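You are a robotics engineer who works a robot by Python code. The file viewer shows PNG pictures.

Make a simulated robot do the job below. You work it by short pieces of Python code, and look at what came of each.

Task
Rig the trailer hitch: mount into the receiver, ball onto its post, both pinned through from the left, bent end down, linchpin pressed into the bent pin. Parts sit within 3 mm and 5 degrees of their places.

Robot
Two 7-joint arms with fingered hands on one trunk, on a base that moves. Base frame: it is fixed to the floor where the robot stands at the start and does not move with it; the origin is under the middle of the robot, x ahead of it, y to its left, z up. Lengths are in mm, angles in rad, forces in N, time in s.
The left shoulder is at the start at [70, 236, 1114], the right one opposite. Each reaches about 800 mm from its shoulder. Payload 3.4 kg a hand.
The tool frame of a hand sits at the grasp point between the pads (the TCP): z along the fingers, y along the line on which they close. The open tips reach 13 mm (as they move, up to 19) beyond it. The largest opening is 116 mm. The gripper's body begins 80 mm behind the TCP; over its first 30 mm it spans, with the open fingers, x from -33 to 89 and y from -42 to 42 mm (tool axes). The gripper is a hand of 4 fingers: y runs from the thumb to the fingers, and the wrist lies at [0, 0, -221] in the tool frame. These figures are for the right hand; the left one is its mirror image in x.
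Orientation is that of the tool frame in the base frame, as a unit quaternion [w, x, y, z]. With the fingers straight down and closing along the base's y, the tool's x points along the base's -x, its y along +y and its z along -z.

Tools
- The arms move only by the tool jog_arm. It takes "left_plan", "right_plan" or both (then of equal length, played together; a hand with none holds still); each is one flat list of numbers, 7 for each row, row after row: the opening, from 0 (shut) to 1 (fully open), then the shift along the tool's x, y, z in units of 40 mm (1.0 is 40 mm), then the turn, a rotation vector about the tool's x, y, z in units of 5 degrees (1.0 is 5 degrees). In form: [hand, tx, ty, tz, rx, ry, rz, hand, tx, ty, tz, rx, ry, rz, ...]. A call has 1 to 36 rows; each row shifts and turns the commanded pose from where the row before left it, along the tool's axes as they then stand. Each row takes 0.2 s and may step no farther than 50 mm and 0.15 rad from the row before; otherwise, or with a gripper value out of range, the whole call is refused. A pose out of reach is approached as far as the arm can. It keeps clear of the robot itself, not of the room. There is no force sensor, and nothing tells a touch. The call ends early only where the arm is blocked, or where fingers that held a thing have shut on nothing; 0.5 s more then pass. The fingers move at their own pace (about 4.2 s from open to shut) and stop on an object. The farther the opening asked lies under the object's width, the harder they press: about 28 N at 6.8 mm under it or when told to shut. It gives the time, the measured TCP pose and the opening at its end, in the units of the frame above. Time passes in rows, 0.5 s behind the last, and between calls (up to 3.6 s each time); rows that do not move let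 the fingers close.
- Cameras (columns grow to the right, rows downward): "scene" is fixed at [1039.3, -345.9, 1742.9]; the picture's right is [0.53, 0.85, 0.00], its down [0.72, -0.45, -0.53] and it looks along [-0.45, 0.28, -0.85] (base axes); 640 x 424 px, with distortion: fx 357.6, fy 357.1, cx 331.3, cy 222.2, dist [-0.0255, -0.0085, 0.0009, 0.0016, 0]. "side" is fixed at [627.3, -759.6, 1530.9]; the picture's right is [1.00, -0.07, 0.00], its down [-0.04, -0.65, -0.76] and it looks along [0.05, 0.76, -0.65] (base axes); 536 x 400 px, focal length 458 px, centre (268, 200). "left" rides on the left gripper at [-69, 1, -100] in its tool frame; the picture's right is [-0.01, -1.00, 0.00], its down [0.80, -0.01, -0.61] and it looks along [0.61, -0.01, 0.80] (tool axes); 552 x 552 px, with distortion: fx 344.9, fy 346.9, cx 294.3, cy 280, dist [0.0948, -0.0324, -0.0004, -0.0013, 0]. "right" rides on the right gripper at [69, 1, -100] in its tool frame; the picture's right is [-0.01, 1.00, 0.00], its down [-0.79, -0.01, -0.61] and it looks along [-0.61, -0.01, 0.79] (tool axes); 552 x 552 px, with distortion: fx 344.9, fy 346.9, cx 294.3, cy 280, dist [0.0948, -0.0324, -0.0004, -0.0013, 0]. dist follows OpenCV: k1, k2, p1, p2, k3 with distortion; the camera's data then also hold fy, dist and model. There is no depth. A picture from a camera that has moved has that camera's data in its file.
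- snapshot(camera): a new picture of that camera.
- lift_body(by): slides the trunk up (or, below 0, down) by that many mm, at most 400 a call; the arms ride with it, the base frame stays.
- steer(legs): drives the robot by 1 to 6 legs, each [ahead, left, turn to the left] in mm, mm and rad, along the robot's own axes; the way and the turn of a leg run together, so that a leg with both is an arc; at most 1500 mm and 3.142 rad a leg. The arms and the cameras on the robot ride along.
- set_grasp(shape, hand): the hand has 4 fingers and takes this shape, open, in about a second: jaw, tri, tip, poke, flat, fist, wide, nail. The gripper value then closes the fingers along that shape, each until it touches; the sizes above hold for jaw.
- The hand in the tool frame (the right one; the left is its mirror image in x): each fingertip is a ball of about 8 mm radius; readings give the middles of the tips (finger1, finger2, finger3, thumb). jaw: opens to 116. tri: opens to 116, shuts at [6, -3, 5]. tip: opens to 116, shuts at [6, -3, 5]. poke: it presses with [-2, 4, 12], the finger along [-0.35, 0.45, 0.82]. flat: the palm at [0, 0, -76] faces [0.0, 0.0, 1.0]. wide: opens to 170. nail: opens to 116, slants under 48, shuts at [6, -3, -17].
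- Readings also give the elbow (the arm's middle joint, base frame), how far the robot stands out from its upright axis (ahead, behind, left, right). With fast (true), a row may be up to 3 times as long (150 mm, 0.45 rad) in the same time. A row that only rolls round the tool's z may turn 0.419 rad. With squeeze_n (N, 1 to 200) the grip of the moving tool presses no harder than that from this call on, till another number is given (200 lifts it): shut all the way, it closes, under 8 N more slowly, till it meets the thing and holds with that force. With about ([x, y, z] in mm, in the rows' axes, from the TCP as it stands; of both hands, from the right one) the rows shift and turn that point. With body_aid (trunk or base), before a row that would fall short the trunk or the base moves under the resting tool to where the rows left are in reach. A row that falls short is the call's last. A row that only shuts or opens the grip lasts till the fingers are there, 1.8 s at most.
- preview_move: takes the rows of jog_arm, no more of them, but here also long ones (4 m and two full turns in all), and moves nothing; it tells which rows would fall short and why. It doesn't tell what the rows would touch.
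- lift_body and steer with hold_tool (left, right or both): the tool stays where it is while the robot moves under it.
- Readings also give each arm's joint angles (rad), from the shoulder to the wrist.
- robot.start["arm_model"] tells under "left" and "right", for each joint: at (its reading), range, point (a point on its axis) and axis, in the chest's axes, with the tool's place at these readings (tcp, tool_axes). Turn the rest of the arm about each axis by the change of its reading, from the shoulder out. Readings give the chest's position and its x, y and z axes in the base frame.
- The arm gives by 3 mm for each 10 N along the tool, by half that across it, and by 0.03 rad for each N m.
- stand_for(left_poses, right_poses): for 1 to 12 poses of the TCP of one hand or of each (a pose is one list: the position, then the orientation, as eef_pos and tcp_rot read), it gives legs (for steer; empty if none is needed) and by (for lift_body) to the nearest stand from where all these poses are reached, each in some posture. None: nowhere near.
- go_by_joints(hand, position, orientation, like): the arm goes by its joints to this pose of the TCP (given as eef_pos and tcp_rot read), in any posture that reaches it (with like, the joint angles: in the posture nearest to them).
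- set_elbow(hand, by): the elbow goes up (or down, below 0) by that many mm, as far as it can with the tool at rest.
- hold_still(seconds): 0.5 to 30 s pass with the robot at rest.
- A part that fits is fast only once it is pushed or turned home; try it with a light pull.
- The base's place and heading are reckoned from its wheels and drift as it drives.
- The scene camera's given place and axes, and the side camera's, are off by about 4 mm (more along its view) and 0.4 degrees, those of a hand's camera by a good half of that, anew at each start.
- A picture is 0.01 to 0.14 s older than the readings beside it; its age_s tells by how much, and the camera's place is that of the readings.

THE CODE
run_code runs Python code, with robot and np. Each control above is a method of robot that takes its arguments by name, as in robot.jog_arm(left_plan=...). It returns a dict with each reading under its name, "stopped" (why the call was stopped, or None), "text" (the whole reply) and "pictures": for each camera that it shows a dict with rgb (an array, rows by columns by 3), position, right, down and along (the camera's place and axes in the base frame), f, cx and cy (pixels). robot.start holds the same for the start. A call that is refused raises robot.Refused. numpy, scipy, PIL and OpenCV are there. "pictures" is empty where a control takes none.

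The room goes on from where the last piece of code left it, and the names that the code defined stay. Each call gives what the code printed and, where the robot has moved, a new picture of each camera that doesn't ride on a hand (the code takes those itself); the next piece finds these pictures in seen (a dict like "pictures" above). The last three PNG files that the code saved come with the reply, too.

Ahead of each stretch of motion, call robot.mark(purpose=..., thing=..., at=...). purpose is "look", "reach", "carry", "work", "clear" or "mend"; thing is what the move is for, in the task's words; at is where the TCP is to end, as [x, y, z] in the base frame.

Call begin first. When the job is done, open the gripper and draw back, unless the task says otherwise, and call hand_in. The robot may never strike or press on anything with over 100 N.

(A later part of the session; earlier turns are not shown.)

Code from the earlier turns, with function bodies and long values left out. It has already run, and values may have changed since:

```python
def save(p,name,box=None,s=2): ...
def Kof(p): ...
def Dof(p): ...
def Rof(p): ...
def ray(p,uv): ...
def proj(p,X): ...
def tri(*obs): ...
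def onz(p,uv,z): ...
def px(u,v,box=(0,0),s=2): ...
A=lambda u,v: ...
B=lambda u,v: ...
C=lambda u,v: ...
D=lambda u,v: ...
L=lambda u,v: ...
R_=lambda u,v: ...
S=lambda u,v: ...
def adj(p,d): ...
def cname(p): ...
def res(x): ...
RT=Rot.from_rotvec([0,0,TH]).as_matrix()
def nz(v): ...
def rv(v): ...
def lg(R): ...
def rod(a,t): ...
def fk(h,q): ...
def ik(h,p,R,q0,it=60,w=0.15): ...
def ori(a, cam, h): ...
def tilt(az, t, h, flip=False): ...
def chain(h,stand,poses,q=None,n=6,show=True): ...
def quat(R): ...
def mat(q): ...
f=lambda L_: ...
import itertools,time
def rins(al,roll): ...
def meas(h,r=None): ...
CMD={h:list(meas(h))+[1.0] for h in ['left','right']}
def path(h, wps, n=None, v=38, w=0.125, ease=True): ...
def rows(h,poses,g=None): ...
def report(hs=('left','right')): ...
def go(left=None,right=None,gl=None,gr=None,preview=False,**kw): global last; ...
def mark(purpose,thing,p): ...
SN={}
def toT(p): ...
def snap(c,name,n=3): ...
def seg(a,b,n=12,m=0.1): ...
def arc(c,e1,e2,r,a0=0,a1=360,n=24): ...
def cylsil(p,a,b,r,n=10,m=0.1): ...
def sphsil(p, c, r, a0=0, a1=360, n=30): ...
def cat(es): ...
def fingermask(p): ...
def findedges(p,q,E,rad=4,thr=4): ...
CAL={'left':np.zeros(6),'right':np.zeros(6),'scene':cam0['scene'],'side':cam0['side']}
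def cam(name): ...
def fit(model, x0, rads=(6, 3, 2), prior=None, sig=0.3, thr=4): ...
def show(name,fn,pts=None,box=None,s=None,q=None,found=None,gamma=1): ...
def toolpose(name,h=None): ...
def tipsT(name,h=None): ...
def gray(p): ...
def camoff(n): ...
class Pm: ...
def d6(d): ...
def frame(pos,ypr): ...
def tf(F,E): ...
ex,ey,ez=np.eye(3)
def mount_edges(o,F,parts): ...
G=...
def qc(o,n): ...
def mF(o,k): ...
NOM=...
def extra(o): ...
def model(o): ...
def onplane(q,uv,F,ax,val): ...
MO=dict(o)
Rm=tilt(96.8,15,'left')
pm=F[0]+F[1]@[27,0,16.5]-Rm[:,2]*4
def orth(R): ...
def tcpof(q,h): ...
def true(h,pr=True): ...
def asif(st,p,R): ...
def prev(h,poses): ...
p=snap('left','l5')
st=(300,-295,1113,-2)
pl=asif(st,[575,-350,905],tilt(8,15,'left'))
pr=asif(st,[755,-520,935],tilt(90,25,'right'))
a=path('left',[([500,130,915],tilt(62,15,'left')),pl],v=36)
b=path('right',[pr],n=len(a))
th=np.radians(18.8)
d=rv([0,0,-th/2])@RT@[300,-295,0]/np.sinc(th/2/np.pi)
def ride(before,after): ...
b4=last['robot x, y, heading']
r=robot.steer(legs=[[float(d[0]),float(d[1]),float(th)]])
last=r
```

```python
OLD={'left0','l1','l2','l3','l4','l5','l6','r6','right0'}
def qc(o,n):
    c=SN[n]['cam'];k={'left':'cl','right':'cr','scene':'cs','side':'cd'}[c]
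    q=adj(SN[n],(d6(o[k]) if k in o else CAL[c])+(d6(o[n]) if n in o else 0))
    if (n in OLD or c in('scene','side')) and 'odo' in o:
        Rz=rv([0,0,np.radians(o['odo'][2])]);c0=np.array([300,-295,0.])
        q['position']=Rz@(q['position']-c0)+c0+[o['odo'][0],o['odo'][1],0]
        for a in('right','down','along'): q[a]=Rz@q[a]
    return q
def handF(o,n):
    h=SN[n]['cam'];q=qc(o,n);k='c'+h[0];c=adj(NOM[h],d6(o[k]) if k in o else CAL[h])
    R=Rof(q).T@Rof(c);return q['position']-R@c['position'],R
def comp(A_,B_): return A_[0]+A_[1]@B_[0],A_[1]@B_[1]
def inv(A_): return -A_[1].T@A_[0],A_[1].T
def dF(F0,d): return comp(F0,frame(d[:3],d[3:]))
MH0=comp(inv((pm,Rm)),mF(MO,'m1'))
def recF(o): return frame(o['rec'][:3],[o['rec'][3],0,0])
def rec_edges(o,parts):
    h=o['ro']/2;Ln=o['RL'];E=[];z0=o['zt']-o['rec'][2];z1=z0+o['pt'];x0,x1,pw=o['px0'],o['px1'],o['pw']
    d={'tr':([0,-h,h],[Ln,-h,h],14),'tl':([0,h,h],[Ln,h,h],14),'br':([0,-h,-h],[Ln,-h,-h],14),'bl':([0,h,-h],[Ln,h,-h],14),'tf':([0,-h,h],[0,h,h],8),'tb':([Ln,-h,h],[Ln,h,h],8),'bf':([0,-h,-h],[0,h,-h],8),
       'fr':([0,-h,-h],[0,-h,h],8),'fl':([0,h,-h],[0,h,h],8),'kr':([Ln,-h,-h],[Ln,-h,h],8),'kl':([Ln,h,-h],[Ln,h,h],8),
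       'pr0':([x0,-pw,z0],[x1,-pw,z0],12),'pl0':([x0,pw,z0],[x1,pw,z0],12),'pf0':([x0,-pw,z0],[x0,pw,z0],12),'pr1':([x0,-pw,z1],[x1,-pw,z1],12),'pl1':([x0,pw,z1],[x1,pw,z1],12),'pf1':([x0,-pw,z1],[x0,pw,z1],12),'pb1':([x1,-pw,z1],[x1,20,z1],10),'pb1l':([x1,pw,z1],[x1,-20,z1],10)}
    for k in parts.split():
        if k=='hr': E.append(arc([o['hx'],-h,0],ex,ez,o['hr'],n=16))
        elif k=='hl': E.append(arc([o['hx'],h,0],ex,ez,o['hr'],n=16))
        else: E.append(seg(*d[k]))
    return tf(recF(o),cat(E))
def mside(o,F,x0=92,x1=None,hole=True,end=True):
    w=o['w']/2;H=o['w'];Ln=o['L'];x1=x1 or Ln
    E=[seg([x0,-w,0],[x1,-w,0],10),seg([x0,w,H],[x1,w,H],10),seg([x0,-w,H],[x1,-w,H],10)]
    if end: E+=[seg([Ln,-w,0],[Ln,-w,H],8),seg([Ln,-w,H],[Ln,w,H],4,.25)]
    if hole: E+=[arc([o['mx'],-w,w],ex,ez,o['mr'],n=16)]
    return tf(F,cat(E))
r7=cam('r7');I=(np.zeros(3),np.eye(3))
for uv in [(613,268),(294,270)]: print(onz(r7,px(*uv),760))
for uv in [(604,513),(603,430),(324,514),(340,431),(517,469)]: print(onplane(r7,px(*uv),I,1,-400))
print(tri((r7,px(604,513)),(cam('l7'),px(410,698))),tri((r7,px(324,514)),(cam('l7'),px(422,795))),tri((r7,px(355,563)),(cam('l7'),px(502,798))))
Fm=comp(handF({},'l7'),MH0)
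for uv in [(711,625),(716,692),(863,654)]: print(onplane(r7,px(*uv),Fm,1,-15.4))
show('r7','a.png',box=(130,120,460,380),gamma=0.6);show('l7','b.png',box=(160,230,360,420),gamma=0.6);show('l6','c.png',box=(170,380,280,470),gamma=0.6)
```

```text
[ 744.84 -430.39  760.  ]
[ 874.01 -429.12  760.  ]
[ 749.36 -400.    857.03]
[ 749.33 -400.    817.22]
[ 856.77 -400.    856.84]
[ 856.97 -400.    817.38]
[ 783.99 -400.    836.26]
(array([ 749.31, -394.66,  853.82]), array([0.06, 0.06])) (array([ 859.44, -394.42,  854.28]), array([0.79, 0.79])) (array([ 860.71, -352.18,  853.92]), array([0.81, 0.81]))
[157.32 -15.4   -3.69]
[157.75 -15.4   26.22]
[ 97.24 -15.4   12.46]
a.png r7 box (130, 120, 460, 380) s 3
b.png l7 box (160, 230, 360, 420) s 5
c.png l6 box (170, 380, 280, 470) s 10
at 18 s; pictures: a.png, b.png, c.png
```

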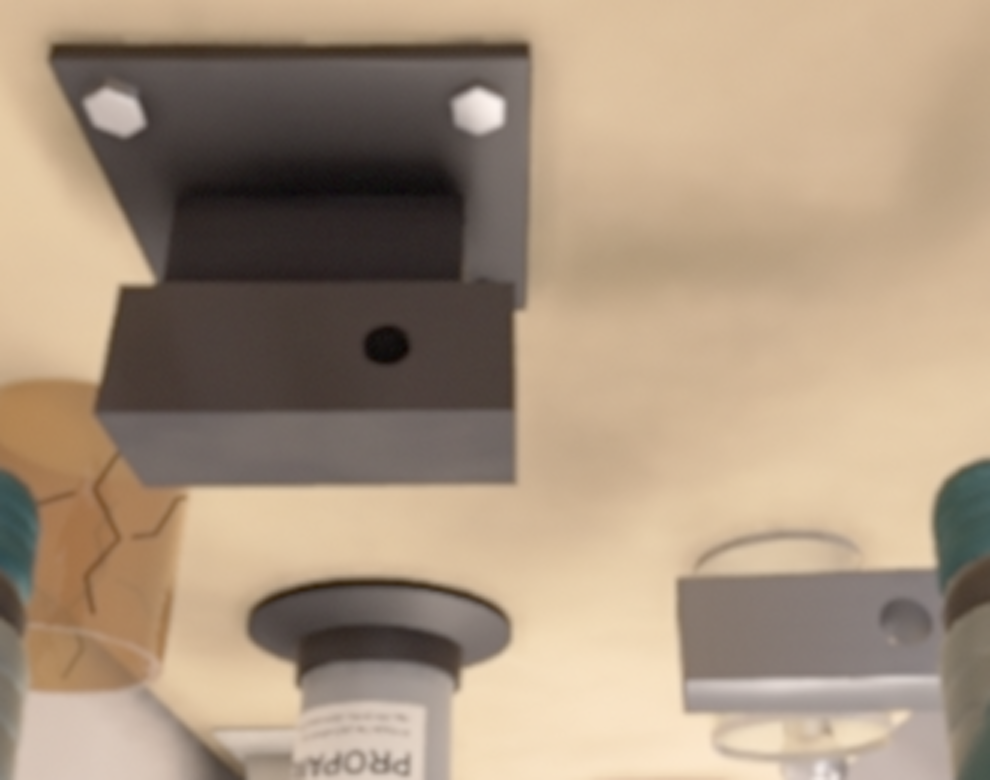

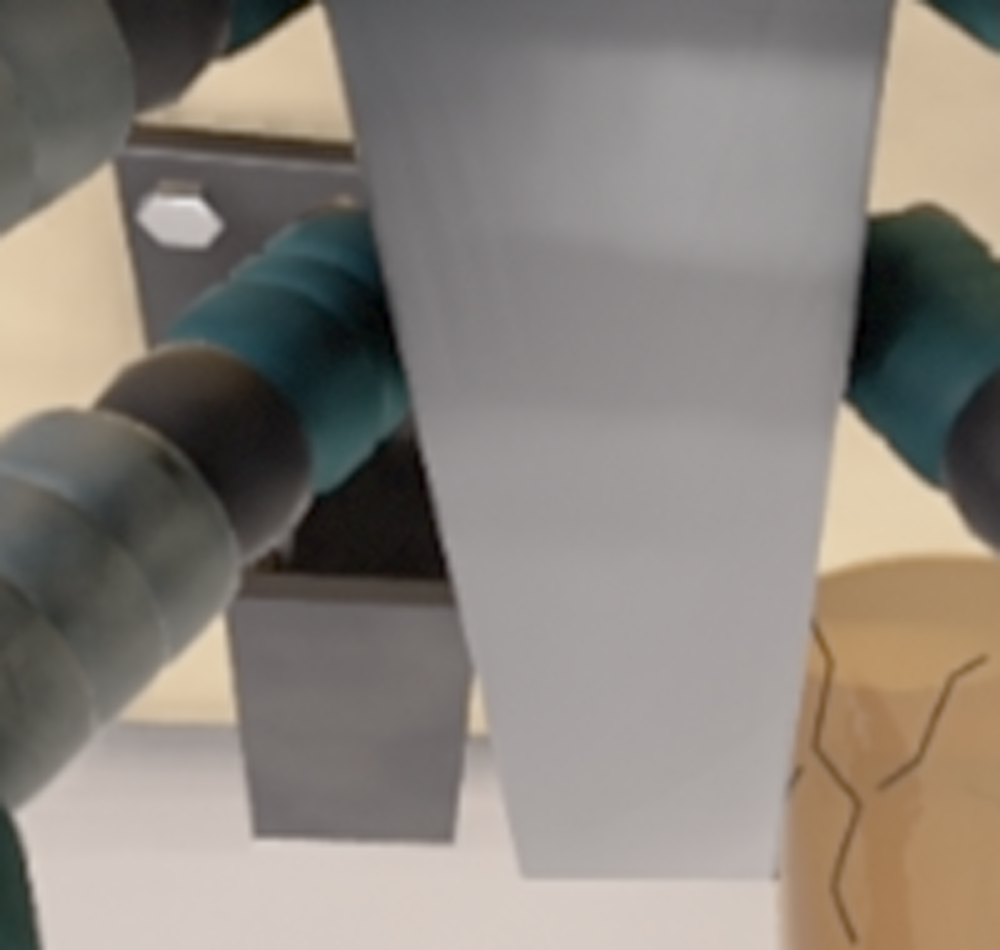

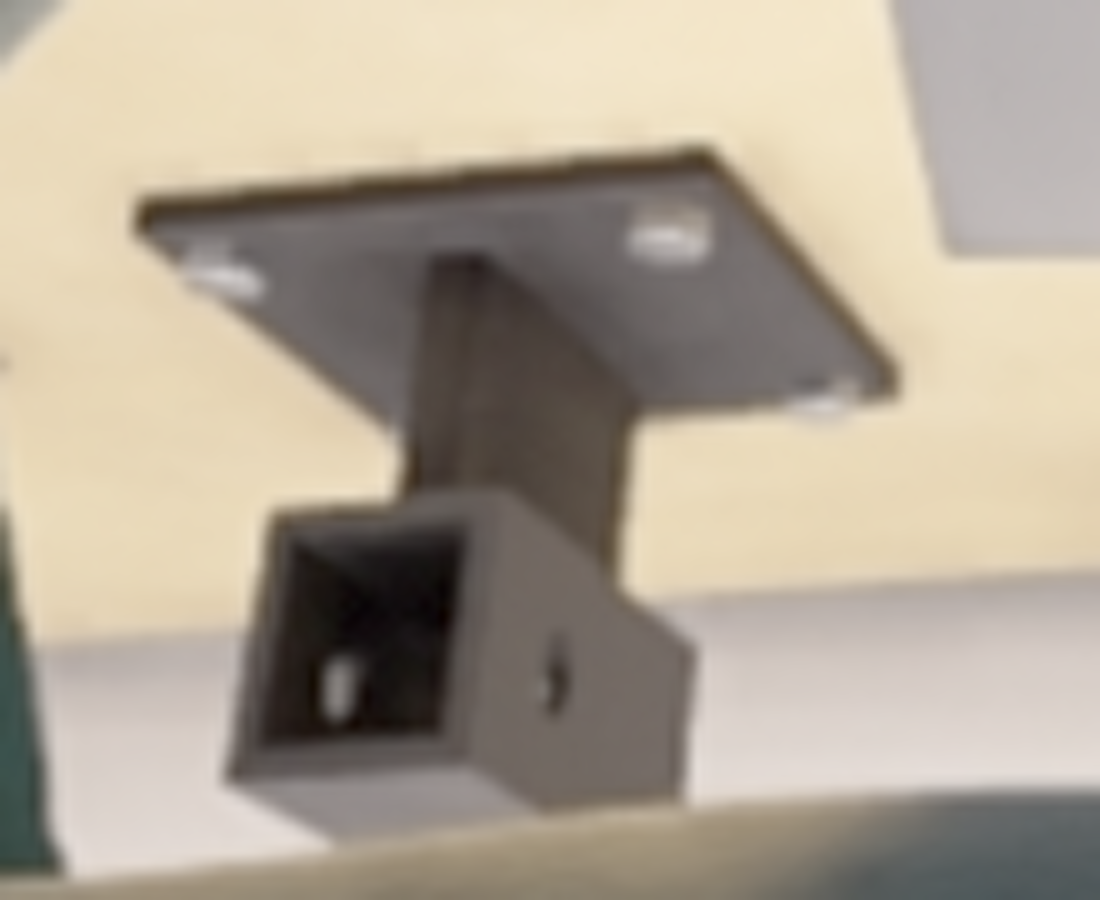

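```python
G.add('cr',[1.5,0,0,0,0,0],[2.2,2.2,3,.25,.25,.25],np.zeros(6))
G.add('rec',[749.3,-374,833.5,0.4],[10,10,10,2]);G.add('ro',41,3);G.add('RL',110,4);G.add('hx',35.5,3);G.add('hr',6.5,2)
G.add('pt',6,2);G.add('px0',-5,3);G.add('px1',125,3);G.add('pw',55.5,3);G.add('mx',95,4);G.add('mr',6.7,2)
G.add('mh',[1,0,0,0,1,0],[4,4,4,2,2,2]);G.add('odo',[0,2,0.3],[10,10,1.5])
PS=[.7,.7,.7,.07,.07,.07]
for n in ['l3','l6','r6','l7','r7','right0']: G.add(n,np.zeros(6),PS)
def mH(o,n): return comp(handF(o,n),dF(MH0,o['mh']))
def model(o):
    M=[(n,qc(o,n),mount_edges(o,mF(o,k),pt)) for n,k,pt in [('left0','m0','sefgtp'),('l1','m0','sefgt'),('l2','m1','sefgtpb'),('l3','m1','sefg'),('scene0','m0','sef'),('side0','m0','sef')]]
    M+=[('l7',qc(o,'l7'),cat([mount_edges(o,mH(o,'l7'),'sefg'),rec_edges(o,'tr tf tb')])),
        ('r7',qc(o,'r7'),cat([mside(o,mH(o,'l7')),rec_edges(o,'tr tl br tf tb fr kr hr pr0 pf1 pb1')])),
        ('l6',qc(o,'l6'),cat([mount_edges(o,mH(o,'l6'),'sefg'),rec_edges(o,'fr kl tf pf0 pl0')])),
        ('r6',qc(o,'r6'),mside(o,mH(o,'l6'))),
        ('side0',qc(o,'side0'),rec_edges(o,'tl tb kr pr0 pf0')),
        ('scene0',qc(o,'scene0'),rec_edges(o,'tl tf pr1 pb1')),
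        ('right0',qc(o,'right0'),rec_edges(o,'tr tl pf0 pr0 pl1'))]
    return M
def extra(o):
    r=[(proj(qc(o,n),o['bh'])[0]-uv)/0.7 for n,uv in [('left0',px(917,723,(20,0),5)),('l1',px(817,347)),('l2',px(1010,353))]]
    uv=proj(adj(NOM['left'],d6(o['cl'])),[[-19,0,4],[19,0,4],[-33,0,-82]]);uv2=proj(adj(NOM['right'],d6(o['cr'])),[[19,0,4],[-19,0,4],[33,0,-82]])
    r+=[(uv[:2,0]-[285.7,287])/0.7,(uv[:2,1]-[203,292])/3,(uv2[:2,0]-[290,291.8])/0.7,((uv2-uv)[:,1]-[2.2,2.3,10.5])/[.7,.7,3]]
    a=proj(adj(NOM['left'],d6(o['cl'])),[[-19,58,5],[-19,-58,5]]);b=proj(adj(NOM['right'],d6(o['cr'])),[[19,58,5],[19,-58,5]])
    wa,wb=abs(a[0,0]-a[1,0]),abs(b[0,0]-b[1,0]);r.append([(wa-wb)/0.7])
    return np.concatenate(r)
t0=time.time()
o=G.fit(model,extra,rads=(6,4,2.5,2));print(time.time()-t0)
for (n,q,E),fn in zip(model(o)[6:],['a.png','b.png','c.png']): show(n,fn,E[0],q=q,gamma=.6)
```

```text
left0 73 / 94 med px 0.33;  l1 54 / 70 med px 0.22;  l2 100 / 100 med px 0.16;  l3 37 / 52 med px 0.06;  scene0 44 / 44 med px 0.13;  side0 43 / 44 med px 0.06;  l7 79 / 82 med px 0.16;  r7 182 / 182 med px 0.13;  l6 92 / 100 med px 0.15;  r6 58 / 58 med px 0.19;  side0 54 / 54 med px 0.03;  scene0 44 / 44 med px 0.06;  right0 62 / 64 med px 0.14;
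   zt 759.35 +- 0.89
   w 31.29 +- 0.07
   L 155.03 +- 0.3
   t 13.19 +- 0.07
   W 51.97 +- 0.17
   a 61.8 +- 0.25
   Lt 89.01 +- 0.25
   hp 49.46 +- 0.37
   rt 11.01 +- 0.06
   m0 [622.32 168.38  96.46] +- [1.52 1.09 0.18]
   m1 [605.62 225.35  97.  ] +- [1.66 1.17 0.18]
   cl [ 3.28  1.68  2.09  0.03 -0.01  0.08] +- [0.26 0.64 0.8  0.05 0.09 0.09]
   cs [ 2.05  2.79 15.27 -0.36  0.13 -0.4 ] +- [2.79 2.59 2.74 0.14 0.14 0.15]
   cd [ 0.81  0.63  3.28 -0.18  0.09 -0.31] +- [2.71 2.56 2.12 0.12 0.13 0.14]
   bh [523.05 185.58 770.76] +- [1.88 1.52 1.93]
   left0 [ 0.13  0.22  0.08 -0.02  0.05 -0.05] +- [0.51 0.51 0.5  0.05 0.05 0.05]
   l1 [-0.74 -0.18 -0.36 -0.01 -0.06  0.02] +- [0.44 0.42 0.41 0.05 0.05 0.06]
   l2 [ 0.32 -0.09 -0.14 -0.09 -0.05 -0.01] +- [0.43 0.4  0.43 0.05 0.05 0.05]
   cr [-0.13  1.12  2.24  0.18  0.48 -0.12] +- [0.27 0.66 0.81 0.08 0.1  0.08]
   rec [ 746.22 -373.45  833.08    0.59] +- [0.59 0.65 0.88 0.13]
   ro 42.03 +- 0.11
   RL 109.82 +- 0.25
   hx 34.88 +- 0.14
   hr 6.4 +- 0.08
   pt 3.7 +- 1.24
   px0 -5.53 +- 0.16
   px1 125.48 +- 0.62
   pw 55.29 +- 0.16
   mx 94.26 +- 0.27
   mr 6.68 +- 0.05
   mh [-1.04 -0.36 -0.24  0.55  1.07  1.29] +- [0.47 0.19 0.84 0.11 0.06 0.16]
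   odo [-3.27  1.34  0.06] +- [1.11 1.41 0.13]
   l3 [-0.34  0.77  0.38 -0.03  0.03 -0.02] +- [0.44 0.43 0.52 0.06 0.06 0.06]
   l6 [-0.03 -0.23 -0.31  0.04  0.03  0.04] +- [0.58 0.53 0.54 0.05 0.06 0.07]
   r6 [-0.21  0.18 -0.17  0.02 -0.02 -0.03] +- [0.56 0.5  0.56 0.06 0.07 0.06]
   l7 [-0.06  0.06  1.21  0.13  0.    0.05] +- [0.58 0.45 0.49 0.05 0.06 0.07]
   r7 [ 0.66 -0.22  0.1  -0.01  0.01 -0.05] +- [0.58 0.46 0.55 0.06 0.06 0.06]
   right0 [-0.4  -0.13 -0.41  0.03  0.05  0.07] +- [0.62 0.62 0.65 0.06 0.06 0.06]
59.87130689620972
a.png l7 box (184, 157, 354, 426) s 4
b.png r7 box (127, 113, 460, 377) s 3
c.png l6 box (168, 157, 354, 486) s 3
at 18 s; pictures: a.png, b.png, c.png
```

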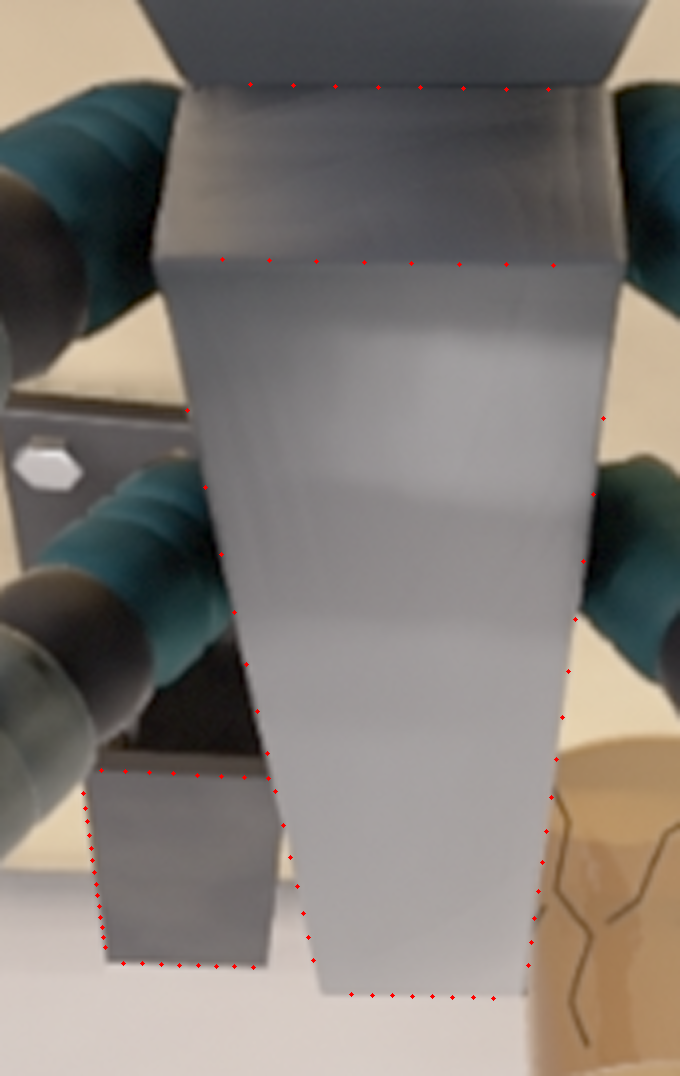

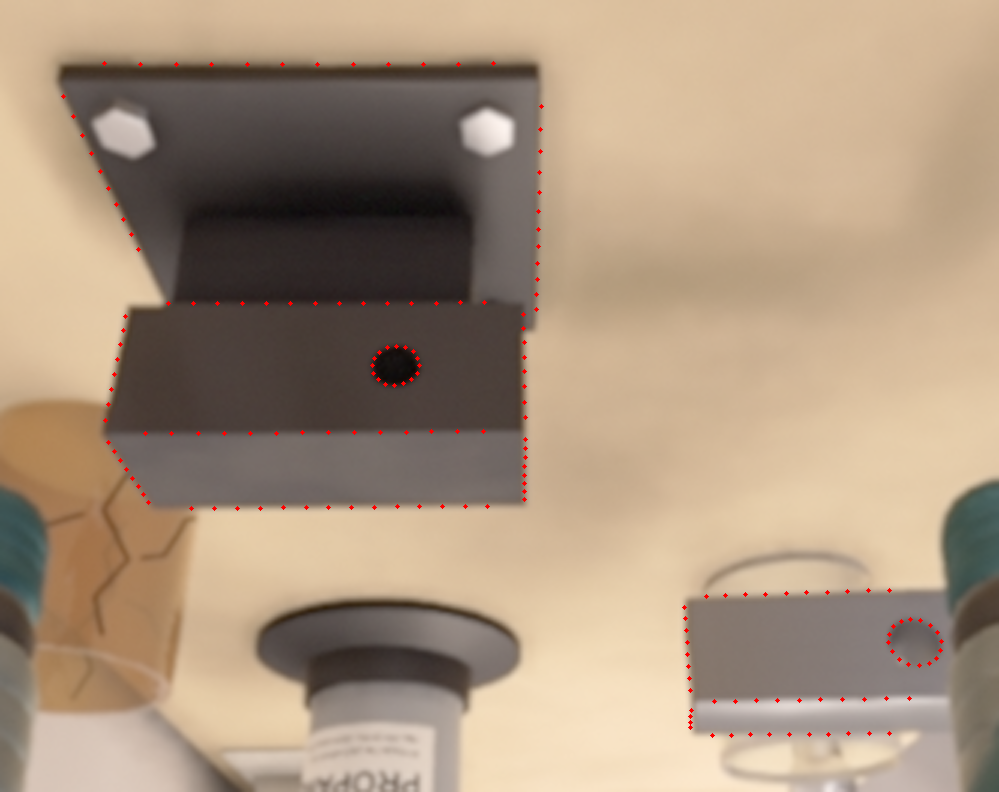

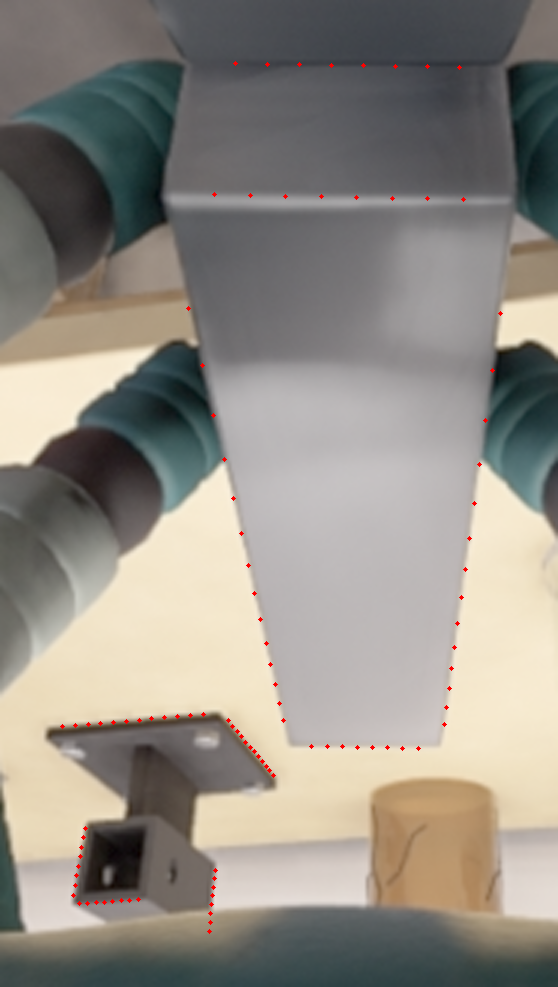

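```python
def proj(p,X):
    c=(np.atleast_2d(np.asarray(X,float))-p['position'])@Rof(p).T;x=c[:,0]/c[:,2];y=c[:,1]/c[:,2];k1,k2,p1,p2,k3=Dof(p)
    r2=x*x+y*y;r2c=np.minimum(r2,2.5);f=1+k1*r2c+k2*r2c*r2c
    return np.stack([(x*f+2*p1*x*y+p2*(r2+2*x*x))*p['f']+p['cx'],(y*f+p1*(r2+2*y*y)+2*p2*x*y)*p.get('fy',p['f'])+p['cy']],1)
def rv(v):
    t=float(np.sqrt(v[0]**2+v[1]**2+v[2]**2))
    return np.eye(3) if t<1e-12 else rod(np.asarray(v)/t,t)
def frame(pos,ypr):
    a,b,c=np.radians(ypr);return np.array(pos,float),rod(ez,a)@rod(ey,b)@rod(ex,c)
class Trk(dict):
    def __getitem__(s,k): s.used.add(k);return dict.__getitem__(s,k)
def gfit(G,views,extras=(),rads=(4,2.5,2),free=None,quiet=(),sig=0.3,thr=4,its=6,verbose=True):
    # views: list of (picture name, function o -> edges); extras: functions o -> residuals
    ks=[k for k in G.v if free is None or k in free];idx={};n=0
    for k in ks: idx[k]=np.arange(n,n+len(G.v[k]));n+=len(G.v[k])
    def mk():
        o=Trk({k:(v.copy() if len(v)>1 else float(v[0])) for k,v in G.v.items()});o.used=set();return o
    for rad in rads:
        o=mk();fs=[];Ms=[]
        for v in views:
            nm,f=v[:2];e,nn,ok=findedges(SN[nm],qc(o,nm),f(o),rad,thr);Ms.append((e,nn,ok));sg=v[2] if len(v)>2 else sig
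            fs.append((lambda o,nm=nm,f=f,e=e[ok],nn=nn[ok],ok=ok,sg=sg:((proj(qc(o,nm),f(o)[0][ok])-e)*nn).sum(1)/sg,True))
        fs+=[(f,False) for f in extras];Js=[]
        for f,rob in fs:
            o=mk();r0=np.ravel(f(o));J=np.zeros((len(r0),n))
            for k in [k for k in o.used if k in idx]:
                for j,c in enumerate(idx[k]):
                    G.v[k][j]+=1e-3;J[:,c]=(np.ravel(f(mk()))-r0)/1e-3;G.v[k][j]-=1e-3
            Js.append(J)
        for it in range(its):
            o=mk();sd=np.concatenate([G.s[k] for k in ks]);H=np.diag(1/sd**2);g=np.concatenate([G.v[k]-G.p[k] for k in ks])/sd**2
            for (f,rob),J in zip(fs,Js):
                r=np.ravel(f(o));w=np.ones(len(r)) if not rob else (1/np.sqrt(1+r*r) if (rad>=3.5 or it<2) else 1/(1+r*r/2))
                H+=J.T@(J*w[:,None]);g+=J.T@(w*r)
            dx=-np.linalg.solve(H,g)
            for k in ks: G.v[k]=G.v[k]+dx[idx[k]]
    o=mk();Cv=np.linalg.inv(H);e=np.sqrt(np.diag(Cv));gfit.M=Ms;gfit.C=(Cv,idx,mk,G)
    if verbose:
        print('; '.join(f"{v[0]} {m[2].sum()}/{len(m[2])} {np.median(np.abs(f[0](o)))*(v[2] if len(v)>2 else sig):.2f}" for v,m,f in zip(views,Ms,fs)))
        print('; '.join(f"{k} {np.round(o[k],2)}±{np.round(e[idx[k]],2)}" for k in ks if k not in quiet and k not in SN))
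    return dict(o)
def sdof(fn):
    Cv,idx,mk,G=gfit.C;r0=np.ravel(fn(mk()));J=np.zeros((len(r0),len(Cv)))
    for k in idx:
        for j,c in enumerate(idx[k]):
            G.v[k][j]+=1e-3;J[:,c]=(np.ravel(fn(mk()))-r0)/1e-3;G.v[k][j]-=1e-3
    return r0,np.sqrt(np.diag(J@Cv@J.T))
def over(o,views,name,fn,**kw): show(name,fn,np.vstack([v[1](o)[0] for v in views if v[0]==name]),q=qc(o,name),**kw)
for k in ['t','W','a','Lt','hp','rt']: G.v[k]=np.array([MO[k]])
for k in G.v: G.v[k]=np.array(G.v[k],float)
V=[(n,lambda o,k=k,pt=pt:mount_edges(o,mF(o,k),pt),sg) for n,k,pt,sg in [('left0','m0','sefgtp',.4),('l1','m0','sefgt',.3),('l2','m1','sefgtpb',.3),('l3','m1','sefg',.3),('scene0','m0','sef',.6),('side0','m0','sef',.6)]]
V+=[('l7',lambda o:cat([mount_edges(o,mH(o,'l7'),'sefg'),rec_edges(o,'tr tf tb')])),
    ('r7',lambda o:cat([mside(o,mH(o,'l7')),rec_edges(o,'tr tl br tf tb fr kr hr pr0 pf1 pb1')])),
    ('l6',lambda o:cat([mount_edges(o,mH(o,'l6'),'seg'),rec_edges(o,'fr tf pf0 pl0')])),
    ('r6',lambda o:mside(o,mH(o,'l6'))),
    ('side0',lambda o:rec_edges(o,'tl tb kr pr0 pf0'),.6),
    ('scene0',lambda o:rec_edges(o,'tl tf pr1 pb1'),.6),
    ('right0',lambda o:rec_edges(o,'tr tl pf0 pr0 pl1'),.4)]
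t0=time.time();o=gfit(G,V,[extra],rads=(3,2,2));print(time.time()-t0)
print({k:o[k].round(2) for k in o if k in SN})
over(o,V,'l2','a.png');over(o,V,'right0','b.png',gamma=.6);over(o,V,'r6','c.png')
```

```text
left0 76/94 0.26; l1 55/70 0.22; l2 94/100 0.11; l3 36/52 0.07; scene0 44/44 0.21; side0 43/44 0.05; l7 78/82 0.14; r7 182/182 0.13; l6 79/84 0.14; r6 57/58 0.18; side0 54/54 0.03; scene0 44/44 0.10; right0 62/64 0.17
zt 758.93±[0.9]; w 31.23±[0.08]; L 154.77±[0.33]; t 12.49±[0.08]; W 53.43±[0.18]; a 57.87±[0.24]; Lt 93.51±[0.26]; hp 46.45±[0.36]; rt 9.39±[0.05]; m0 [622.17 169.03  96.56]±[1.72 1.17 0.2 ]; m1 [605.18 226.6   96.85]±[1.86 1.24 0.19]; cl [3.01 1.91 2.22 0.07 0.07 0.28]±[0.26 0.64 0.83 0.05 0.09 0.09]; cs [ 3.17  2.01 13.21 -0.4   0.03 -0.38]±[3.12 2.88 3.09 0.15 0.16 0.17]; cd [ 1.08  0.28  2.38 -0.22  0.08 -0.29]±[3.04 2.97 2.58 0.14 0.14 0.16]; bh [522.84 185.78 771.28]±[2.06 1.61 1.92]; cr [ 0.01  1.31  2.39  0.21  0.43 -0.09]±[0.28 0.66 0.84 0.08 0.1  0.08]; rec [ 746.17 -373.31  832.81    0.52]±[0.6  0.65 0.89 0.13]; ro 42.04±[0.12]; RL 109.81±[0.27]; hx 34.89±[0.14]; hr 6.4±[0.07]; pt 3.81±[1.4]; px0 -5.55±[0.16]; px1 125.52±[0.73]; pw 55.2±[0.18]; mx 94.1±[0.29]; mr 6.67±[0.05]; mh [-1.   -0.43  0.06  0.51  1.15  1.28]±[0.5  0.2  0.85 0.11 0.06 0.16]; odo [-3.29  1.92  0.05]±[1.18 1.56 0.15]
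0.7260291576385498
{'left0': array([-0.21,  0.68,  0.18, -0.06, -0.01, -0.05]), 'l1': array([-0.79, -0.58, -0.5 , -0.03, -0.04, -0.01]), 'l2': array([-0.08,  0.3 , -0.97,  0.05,  0.03, -0.  ]), 'l3': array([ 0.14,  0.49,  1.04, -0.07, -0.03,  0.03]), 'l6': array([-0.1 , -0.08, -0.3 ,  0.01,  0.02,  0.02]), 'r6': array([ 0.01,  0.27, -0.28,  0.01, -0.01, -0.02]), 'l7': array([-0.08, -0.12,  1.56,  0.08,  0.  ,  0.04]), 'r7': array([ 0.82, -0.43,  0.15, -0.01,  0.02, -0.04]), 'right0': array([-0.27, -0.15, -0.16,  0.04,  0.04,  0.05])}
a.png l2 box (233, 0, 412, 393) s 2
b.png right0 box (314, 355, 433, 498) s 8
c.png r6 box (335, 288, 460, 377) s 9
at 18 s; pictures: a.png, b.png, c.png
```

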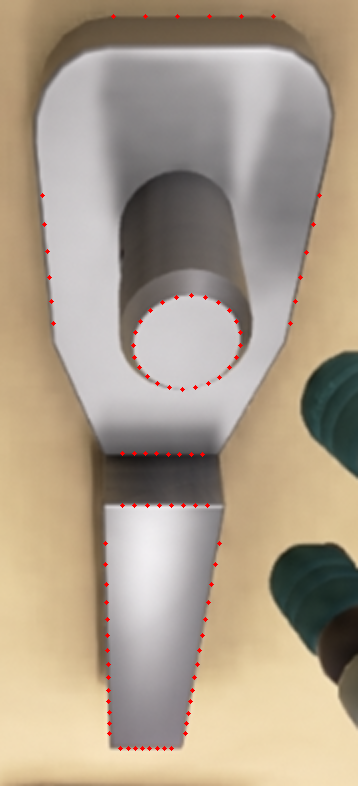

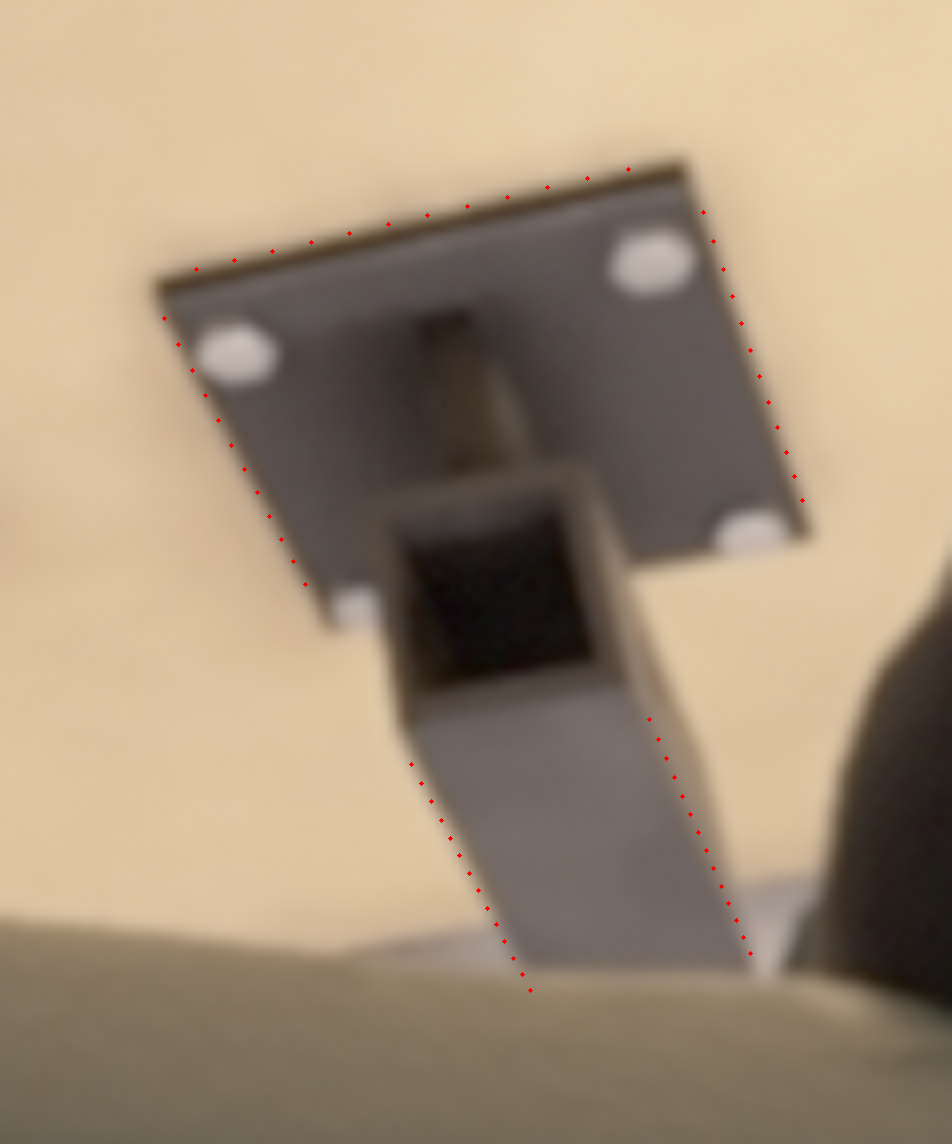

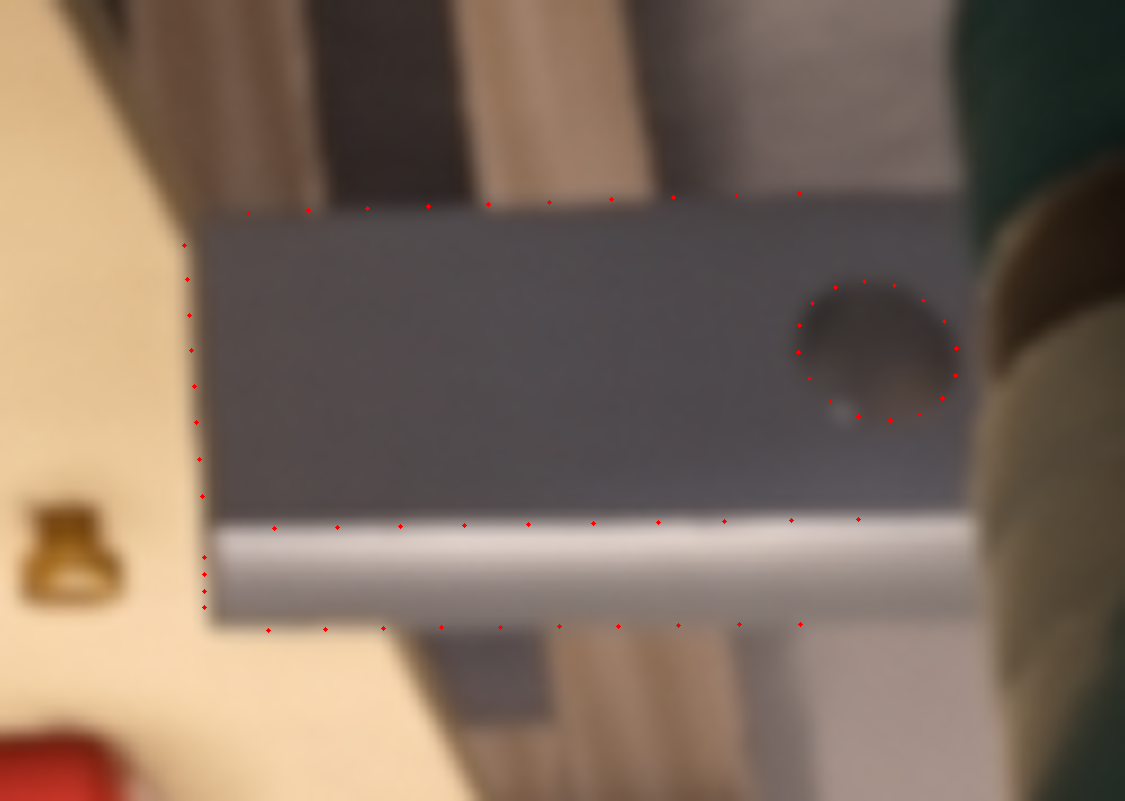

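```python
def mrel(o,n):
    # rear-end centre of the shank in the receiver's frame, and yaw/pitch/roll
    F=comp(inv(recF(o)),mH(o,n));return np.r_[F[0]+F[1]@[o['L'],0,o['w']/2],np.degrees(lg(F[1]))[::-1]]
def cmd_for(h,Fhand,Fobj,Ftarget):
    # new commanded pose that takes a held thing from Fobj to Ftarget
    Hn=comp(Ftarget,comp(inv(Fobj),Fhand));return CMD[h][0]+Hn[0]-Fhand[0],orth(Hn[1]@Fhand[1].T@CMD[h][1])
def mtarget(o,depth,dz=0): return comp(recF(o),(np.array([depth-o['L'],0,-o['w']/2+dz]),np.eye(3)))
print(sdof(lambda o:mrel(o,'l7')))
T=cmd_for('left',handF(o,'l7'),mH(o,'l7'),mtarget(o,-8));print(T[0])
mark('carry','mount',T[0]+[100,0,0])
r=go(left=path('left',[T],v=25));true('left')
snap('left','l8');snap('right','r8')
for n in ['l8','r8']: G.add(n,np.zeros(6),PS)
G.v['r8']=G.v['r7'].copy();G.v['l8']=G.v['l7'].copy()
V8=[('l8',lambda o:cat([mount_edges(o,mH(o,'l8'),'seg'),rec_edges(o,'tr tl tf tb')])),
    ('r8',lambda o:cat([mside(o,mH(o,'l8'),70),rec_edges(o,'tr tl br tf tb fr kr hr pr0 pf1 pb1')]))]
o=gfit(G,V8,rads=(6,4,3),free=['l8','r8'],verbose=False)
V+=V8;o=gfit(G,V,[extra],rads=(2.5,2))
print(o['l8'],o['r8'],sdof(lambda o:mrel(o,'l8')))
over(o,V,'l8','a.png',gamma=.6,box=(220,330,360,470));over(o,V,'r8','b.png',gamma=.6,box=(200,170,450,300))
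```

```text
(array([-47.79,  43.36,  63.57,   7.84,   1.48,   1.51]), array([0.17, 0.24, 0.19, 0.1 , 0.07, 0.16]))
[ 614.58 -377.56  838.35]
left at [ 611.18 -374.12  837.9 ] off [-3.4   3.44 -0.45] rot off deg [0.25 0.38 0.52] w 27.0 q [ 1.48 -0.03 -2.03  1.9  -2.1   1.3  -2.57] elbow [ 649. -111. 1174.]
t 19.3 stopped None chest [ 304.64 -297.14 1211.4 ]
left true [ 609.66 -373.14  836.48] off [-4.92  4.42 -1.87] [0.27 0.47 0.45]
left0 76/94 0.24; l1 56/70 0.24; l2 94/100 0.15; l3 52/52 0.12; scene0 44/44 0.20; side0 43/44 0.06; l7 78/82 0.14; r7 182/182 0.13; l6 79/84 0.12; r6 58/58 0.20; side0 54/54 0.04; scene0 44/44 0.09; right0 62/64 0.17; l8 87/88 0.17; r8 182/182 0.14
zt 758.96±[0.86]; w 31.36±[0.07]; L 154.96±[0.31]; t 12.5±[0.06]; W 53.53±[0.17]; a 58.05±[0.24]; Lt 93.76±[0.25]; hp 46.76±[0.35]; rt 9.46±[0.05]; m0 [622.61 168.51  96.59]±[1.58 1.06 0.18]; m1 [605.46 226.34  96.86]±[1.72 1.13 0.18]; cl [2.96 2.03 1.67 0.07 0.11 0.25]±[0.26 0.64 0.77 0.04 0.09 0.09]; cs [ 3.32  1.9  13.25 -0.41  0.03 -0.41]±[3.1  2.86 3.06 0.15 0.16 0.17]; cd [ 0.95  0.07  2.1  -0.22  0.09 -0.32]±[3.03 2.97 2.51 0.14 0.14 0.16]; bh [523.21 185.09 771.77]±[1.95 1.52 1.89]; cr [ 0.01  1.37  1.82  0.19  0.44 -0.11]±[0.27 0.65 0.78 0.07 0.09 0.07]; rec [ 746.5  -373.66  832.93    0.53]±[0.46 0.48 0.85 0.11]; ro 42.0±[0.09]; RL 110.01±[0.23]; hx 34.96±[0.11]; hr 6.39±[0.05]; pt 3.92±[1.39]; px0 -5.53±[0.13]; px1 125.56±[0.72]; pw 55.24±[0.17]; mx 94.06±[0.26]; mr 6.6±[0.04]; mh [-1.02 -0.44  0.03  0.56  1.08  1.24]±[0.44 0.19 0.82 0.1  0.05 0.13]; odo [-3.18  1.5   0.02]±[1.07 1.45 0.14]
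[ 0.44  0.33  0.18  0.02  0.05 -0.03] [ 0.91 -0.18  0.   -0.02  0.02 -0.01] (array([-8.17,  2.25, -1.91,  0.25,  0.19, -0.07]), array([0.1 , 0.09, 0.08, 0.07, 0.06, 0.14]))
a.png l8 box (220, 330, 360, 470) s 8
b.png r8 box (200, 170, 450, 300) s 4
at 19 s; pictures: scene, side, a.png, b.png
```

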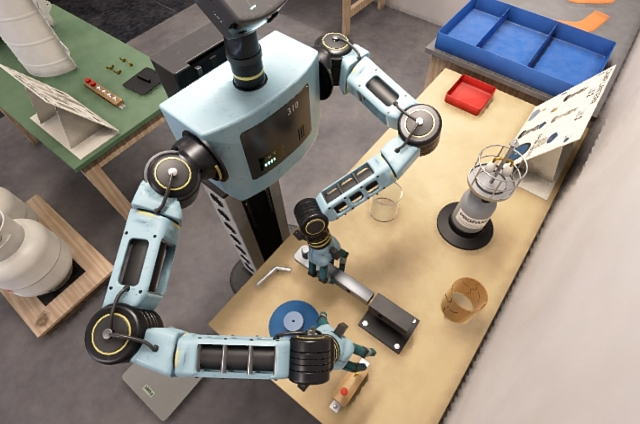

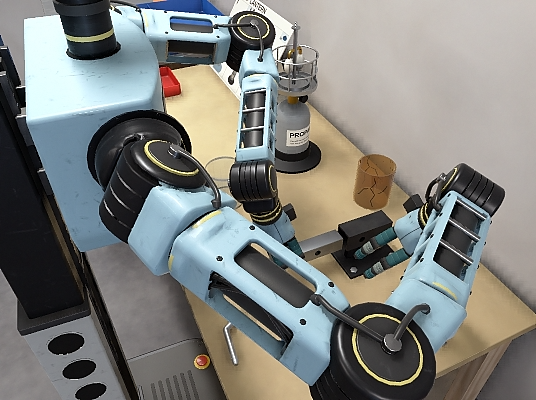

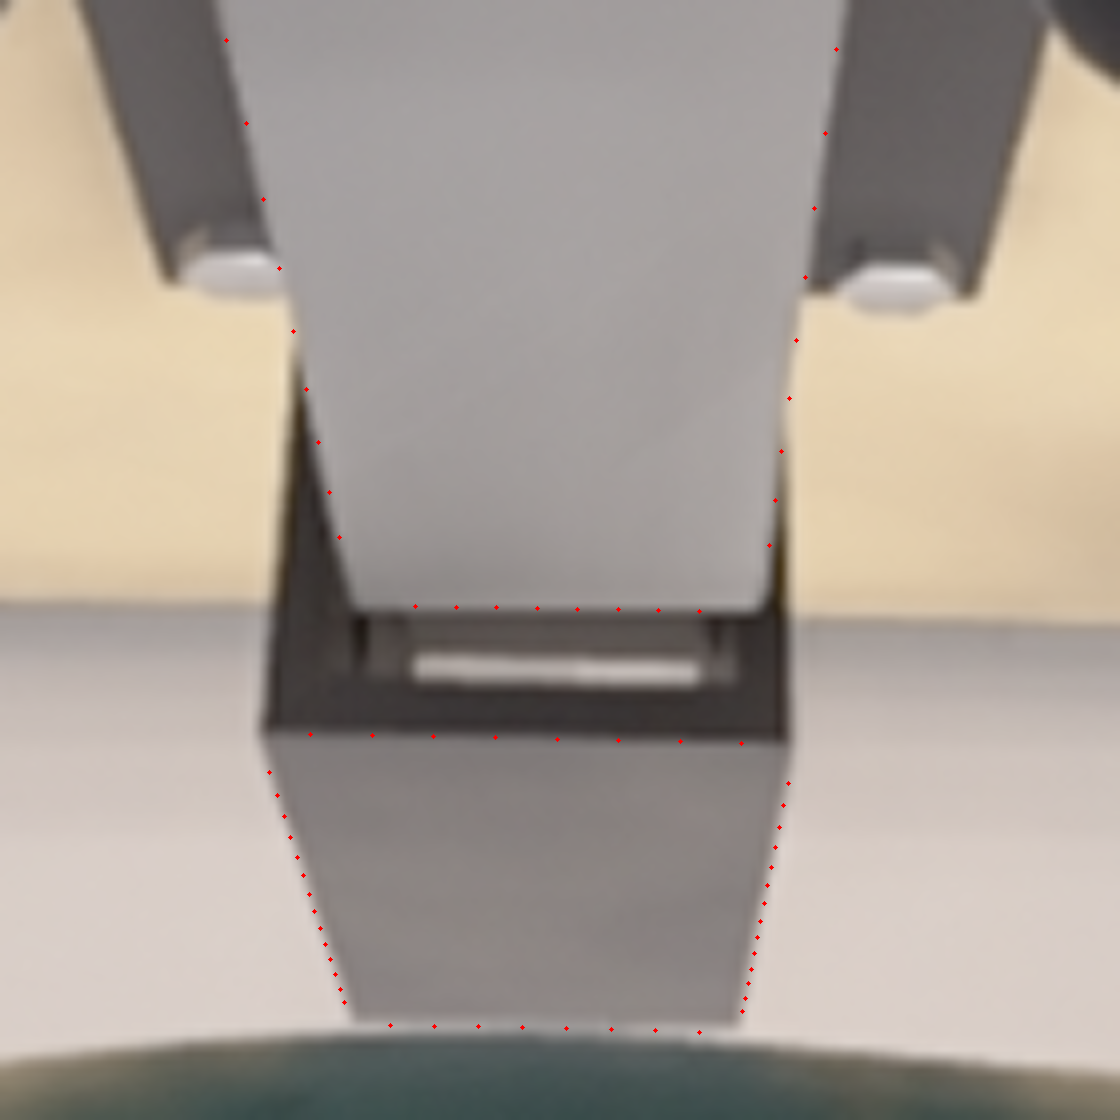

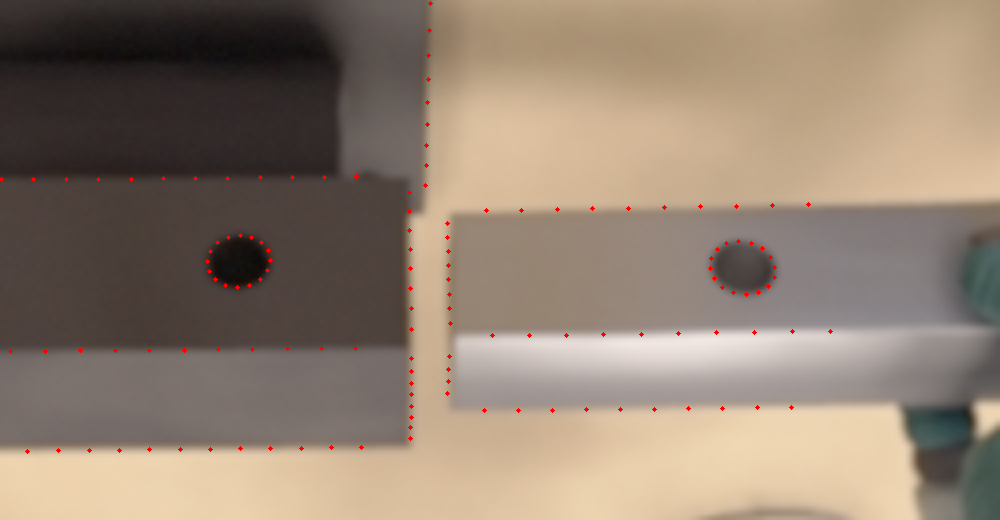

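```python
def mlook(i,prev,x1=None,hole=True,end=True,lparts='seg'):
    global o,V
    l,r_='l%d'%i,'r%d'%i;snap('left',l);snap('right',r_)
    for n in [l,r_]: G.add(n,np.zeros(6),PS)
    G.v[r_]=G.v['r%d'%prev].copy();G.v[l]=G.v['l%d'%prev].copy()
    def ltop(o):
        if x1 is None: return mount_edges(o,mH(o,l),lparts)
        w=o['w']/2;return cat([mount_edges(o,mH(o,l),'g'),tf(mH(o,l),cat([seg([0,w,2*w],[x1,w,2*w],14),seg([0,-w,2*w],[x1,-w,2*w],14)]))])
    Vn=[(l,lambda o:cat([ltop(o),rec_edges(o,'tr tl tf tb')])),
        (r_,lambda o:cat([mside(o,mH(o,l),60,x1,hole,end),rec_edges(o,'tr tl br tf tb fr kr pr0 pf1 pb1')]))]
    gfit(G,Vn,rads=(6,4,3),free=[l,r_],verbose=False)
    o=gfit(G,V+Vn,[extra],rads=(2.5,2),verbose=False)
    print(o[l],o[r_],sdof(lambda o:mrel(o,l)));return Vn
T=cmd_for('left',handF(o,'l8'),mH(o,'l8'),mtarget(o,-2.5))
r=go(left=path('left',[T],n=2));true('left')
Vn=mlook(9,8);V+=Vn
over(o,V,'l9','a.png',gamma=.6,box=(220,330,360,470));over(o,V,'r9','b.png',gamma=.6,box=(230,190,410,300))
```

```text
left at [ 616.87 -377.45  837.8 ] off [-3.38  1.76 -2.05] rot off deg [0.1  0.24 0.05] w 27.0 q [ 1.48 -0.03 -2.03  1.89 -2.09  1.29 -2.59] elbow [ 649. -109. 1175.]
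t 20.1 stopped None chest [ 304.64 -297.14 1211.3 ]
left true [ 615.4  -374.57  837.53] off [-4.85  4.64 -2.31] [0.07 0.31 0.18]
[ 0.64  0.05  0.41 -0.02  0.05 -0.03] [ 0.8  -0.07 -0.12 -0.02  0.01 -0.01] (array([-2.43, -0.04, -0.31, -0.24, -0.2 , -0.21]), array([0.09, 0.08, 0.07, 0.06, 0.05, 0.12]))
a.png l9 box (220, 330, 360, 470) s 8
b.png r9 box (230, 190, 410, 300) s 6
at 20 s; pictures: scene, side, a.png, b.png
```

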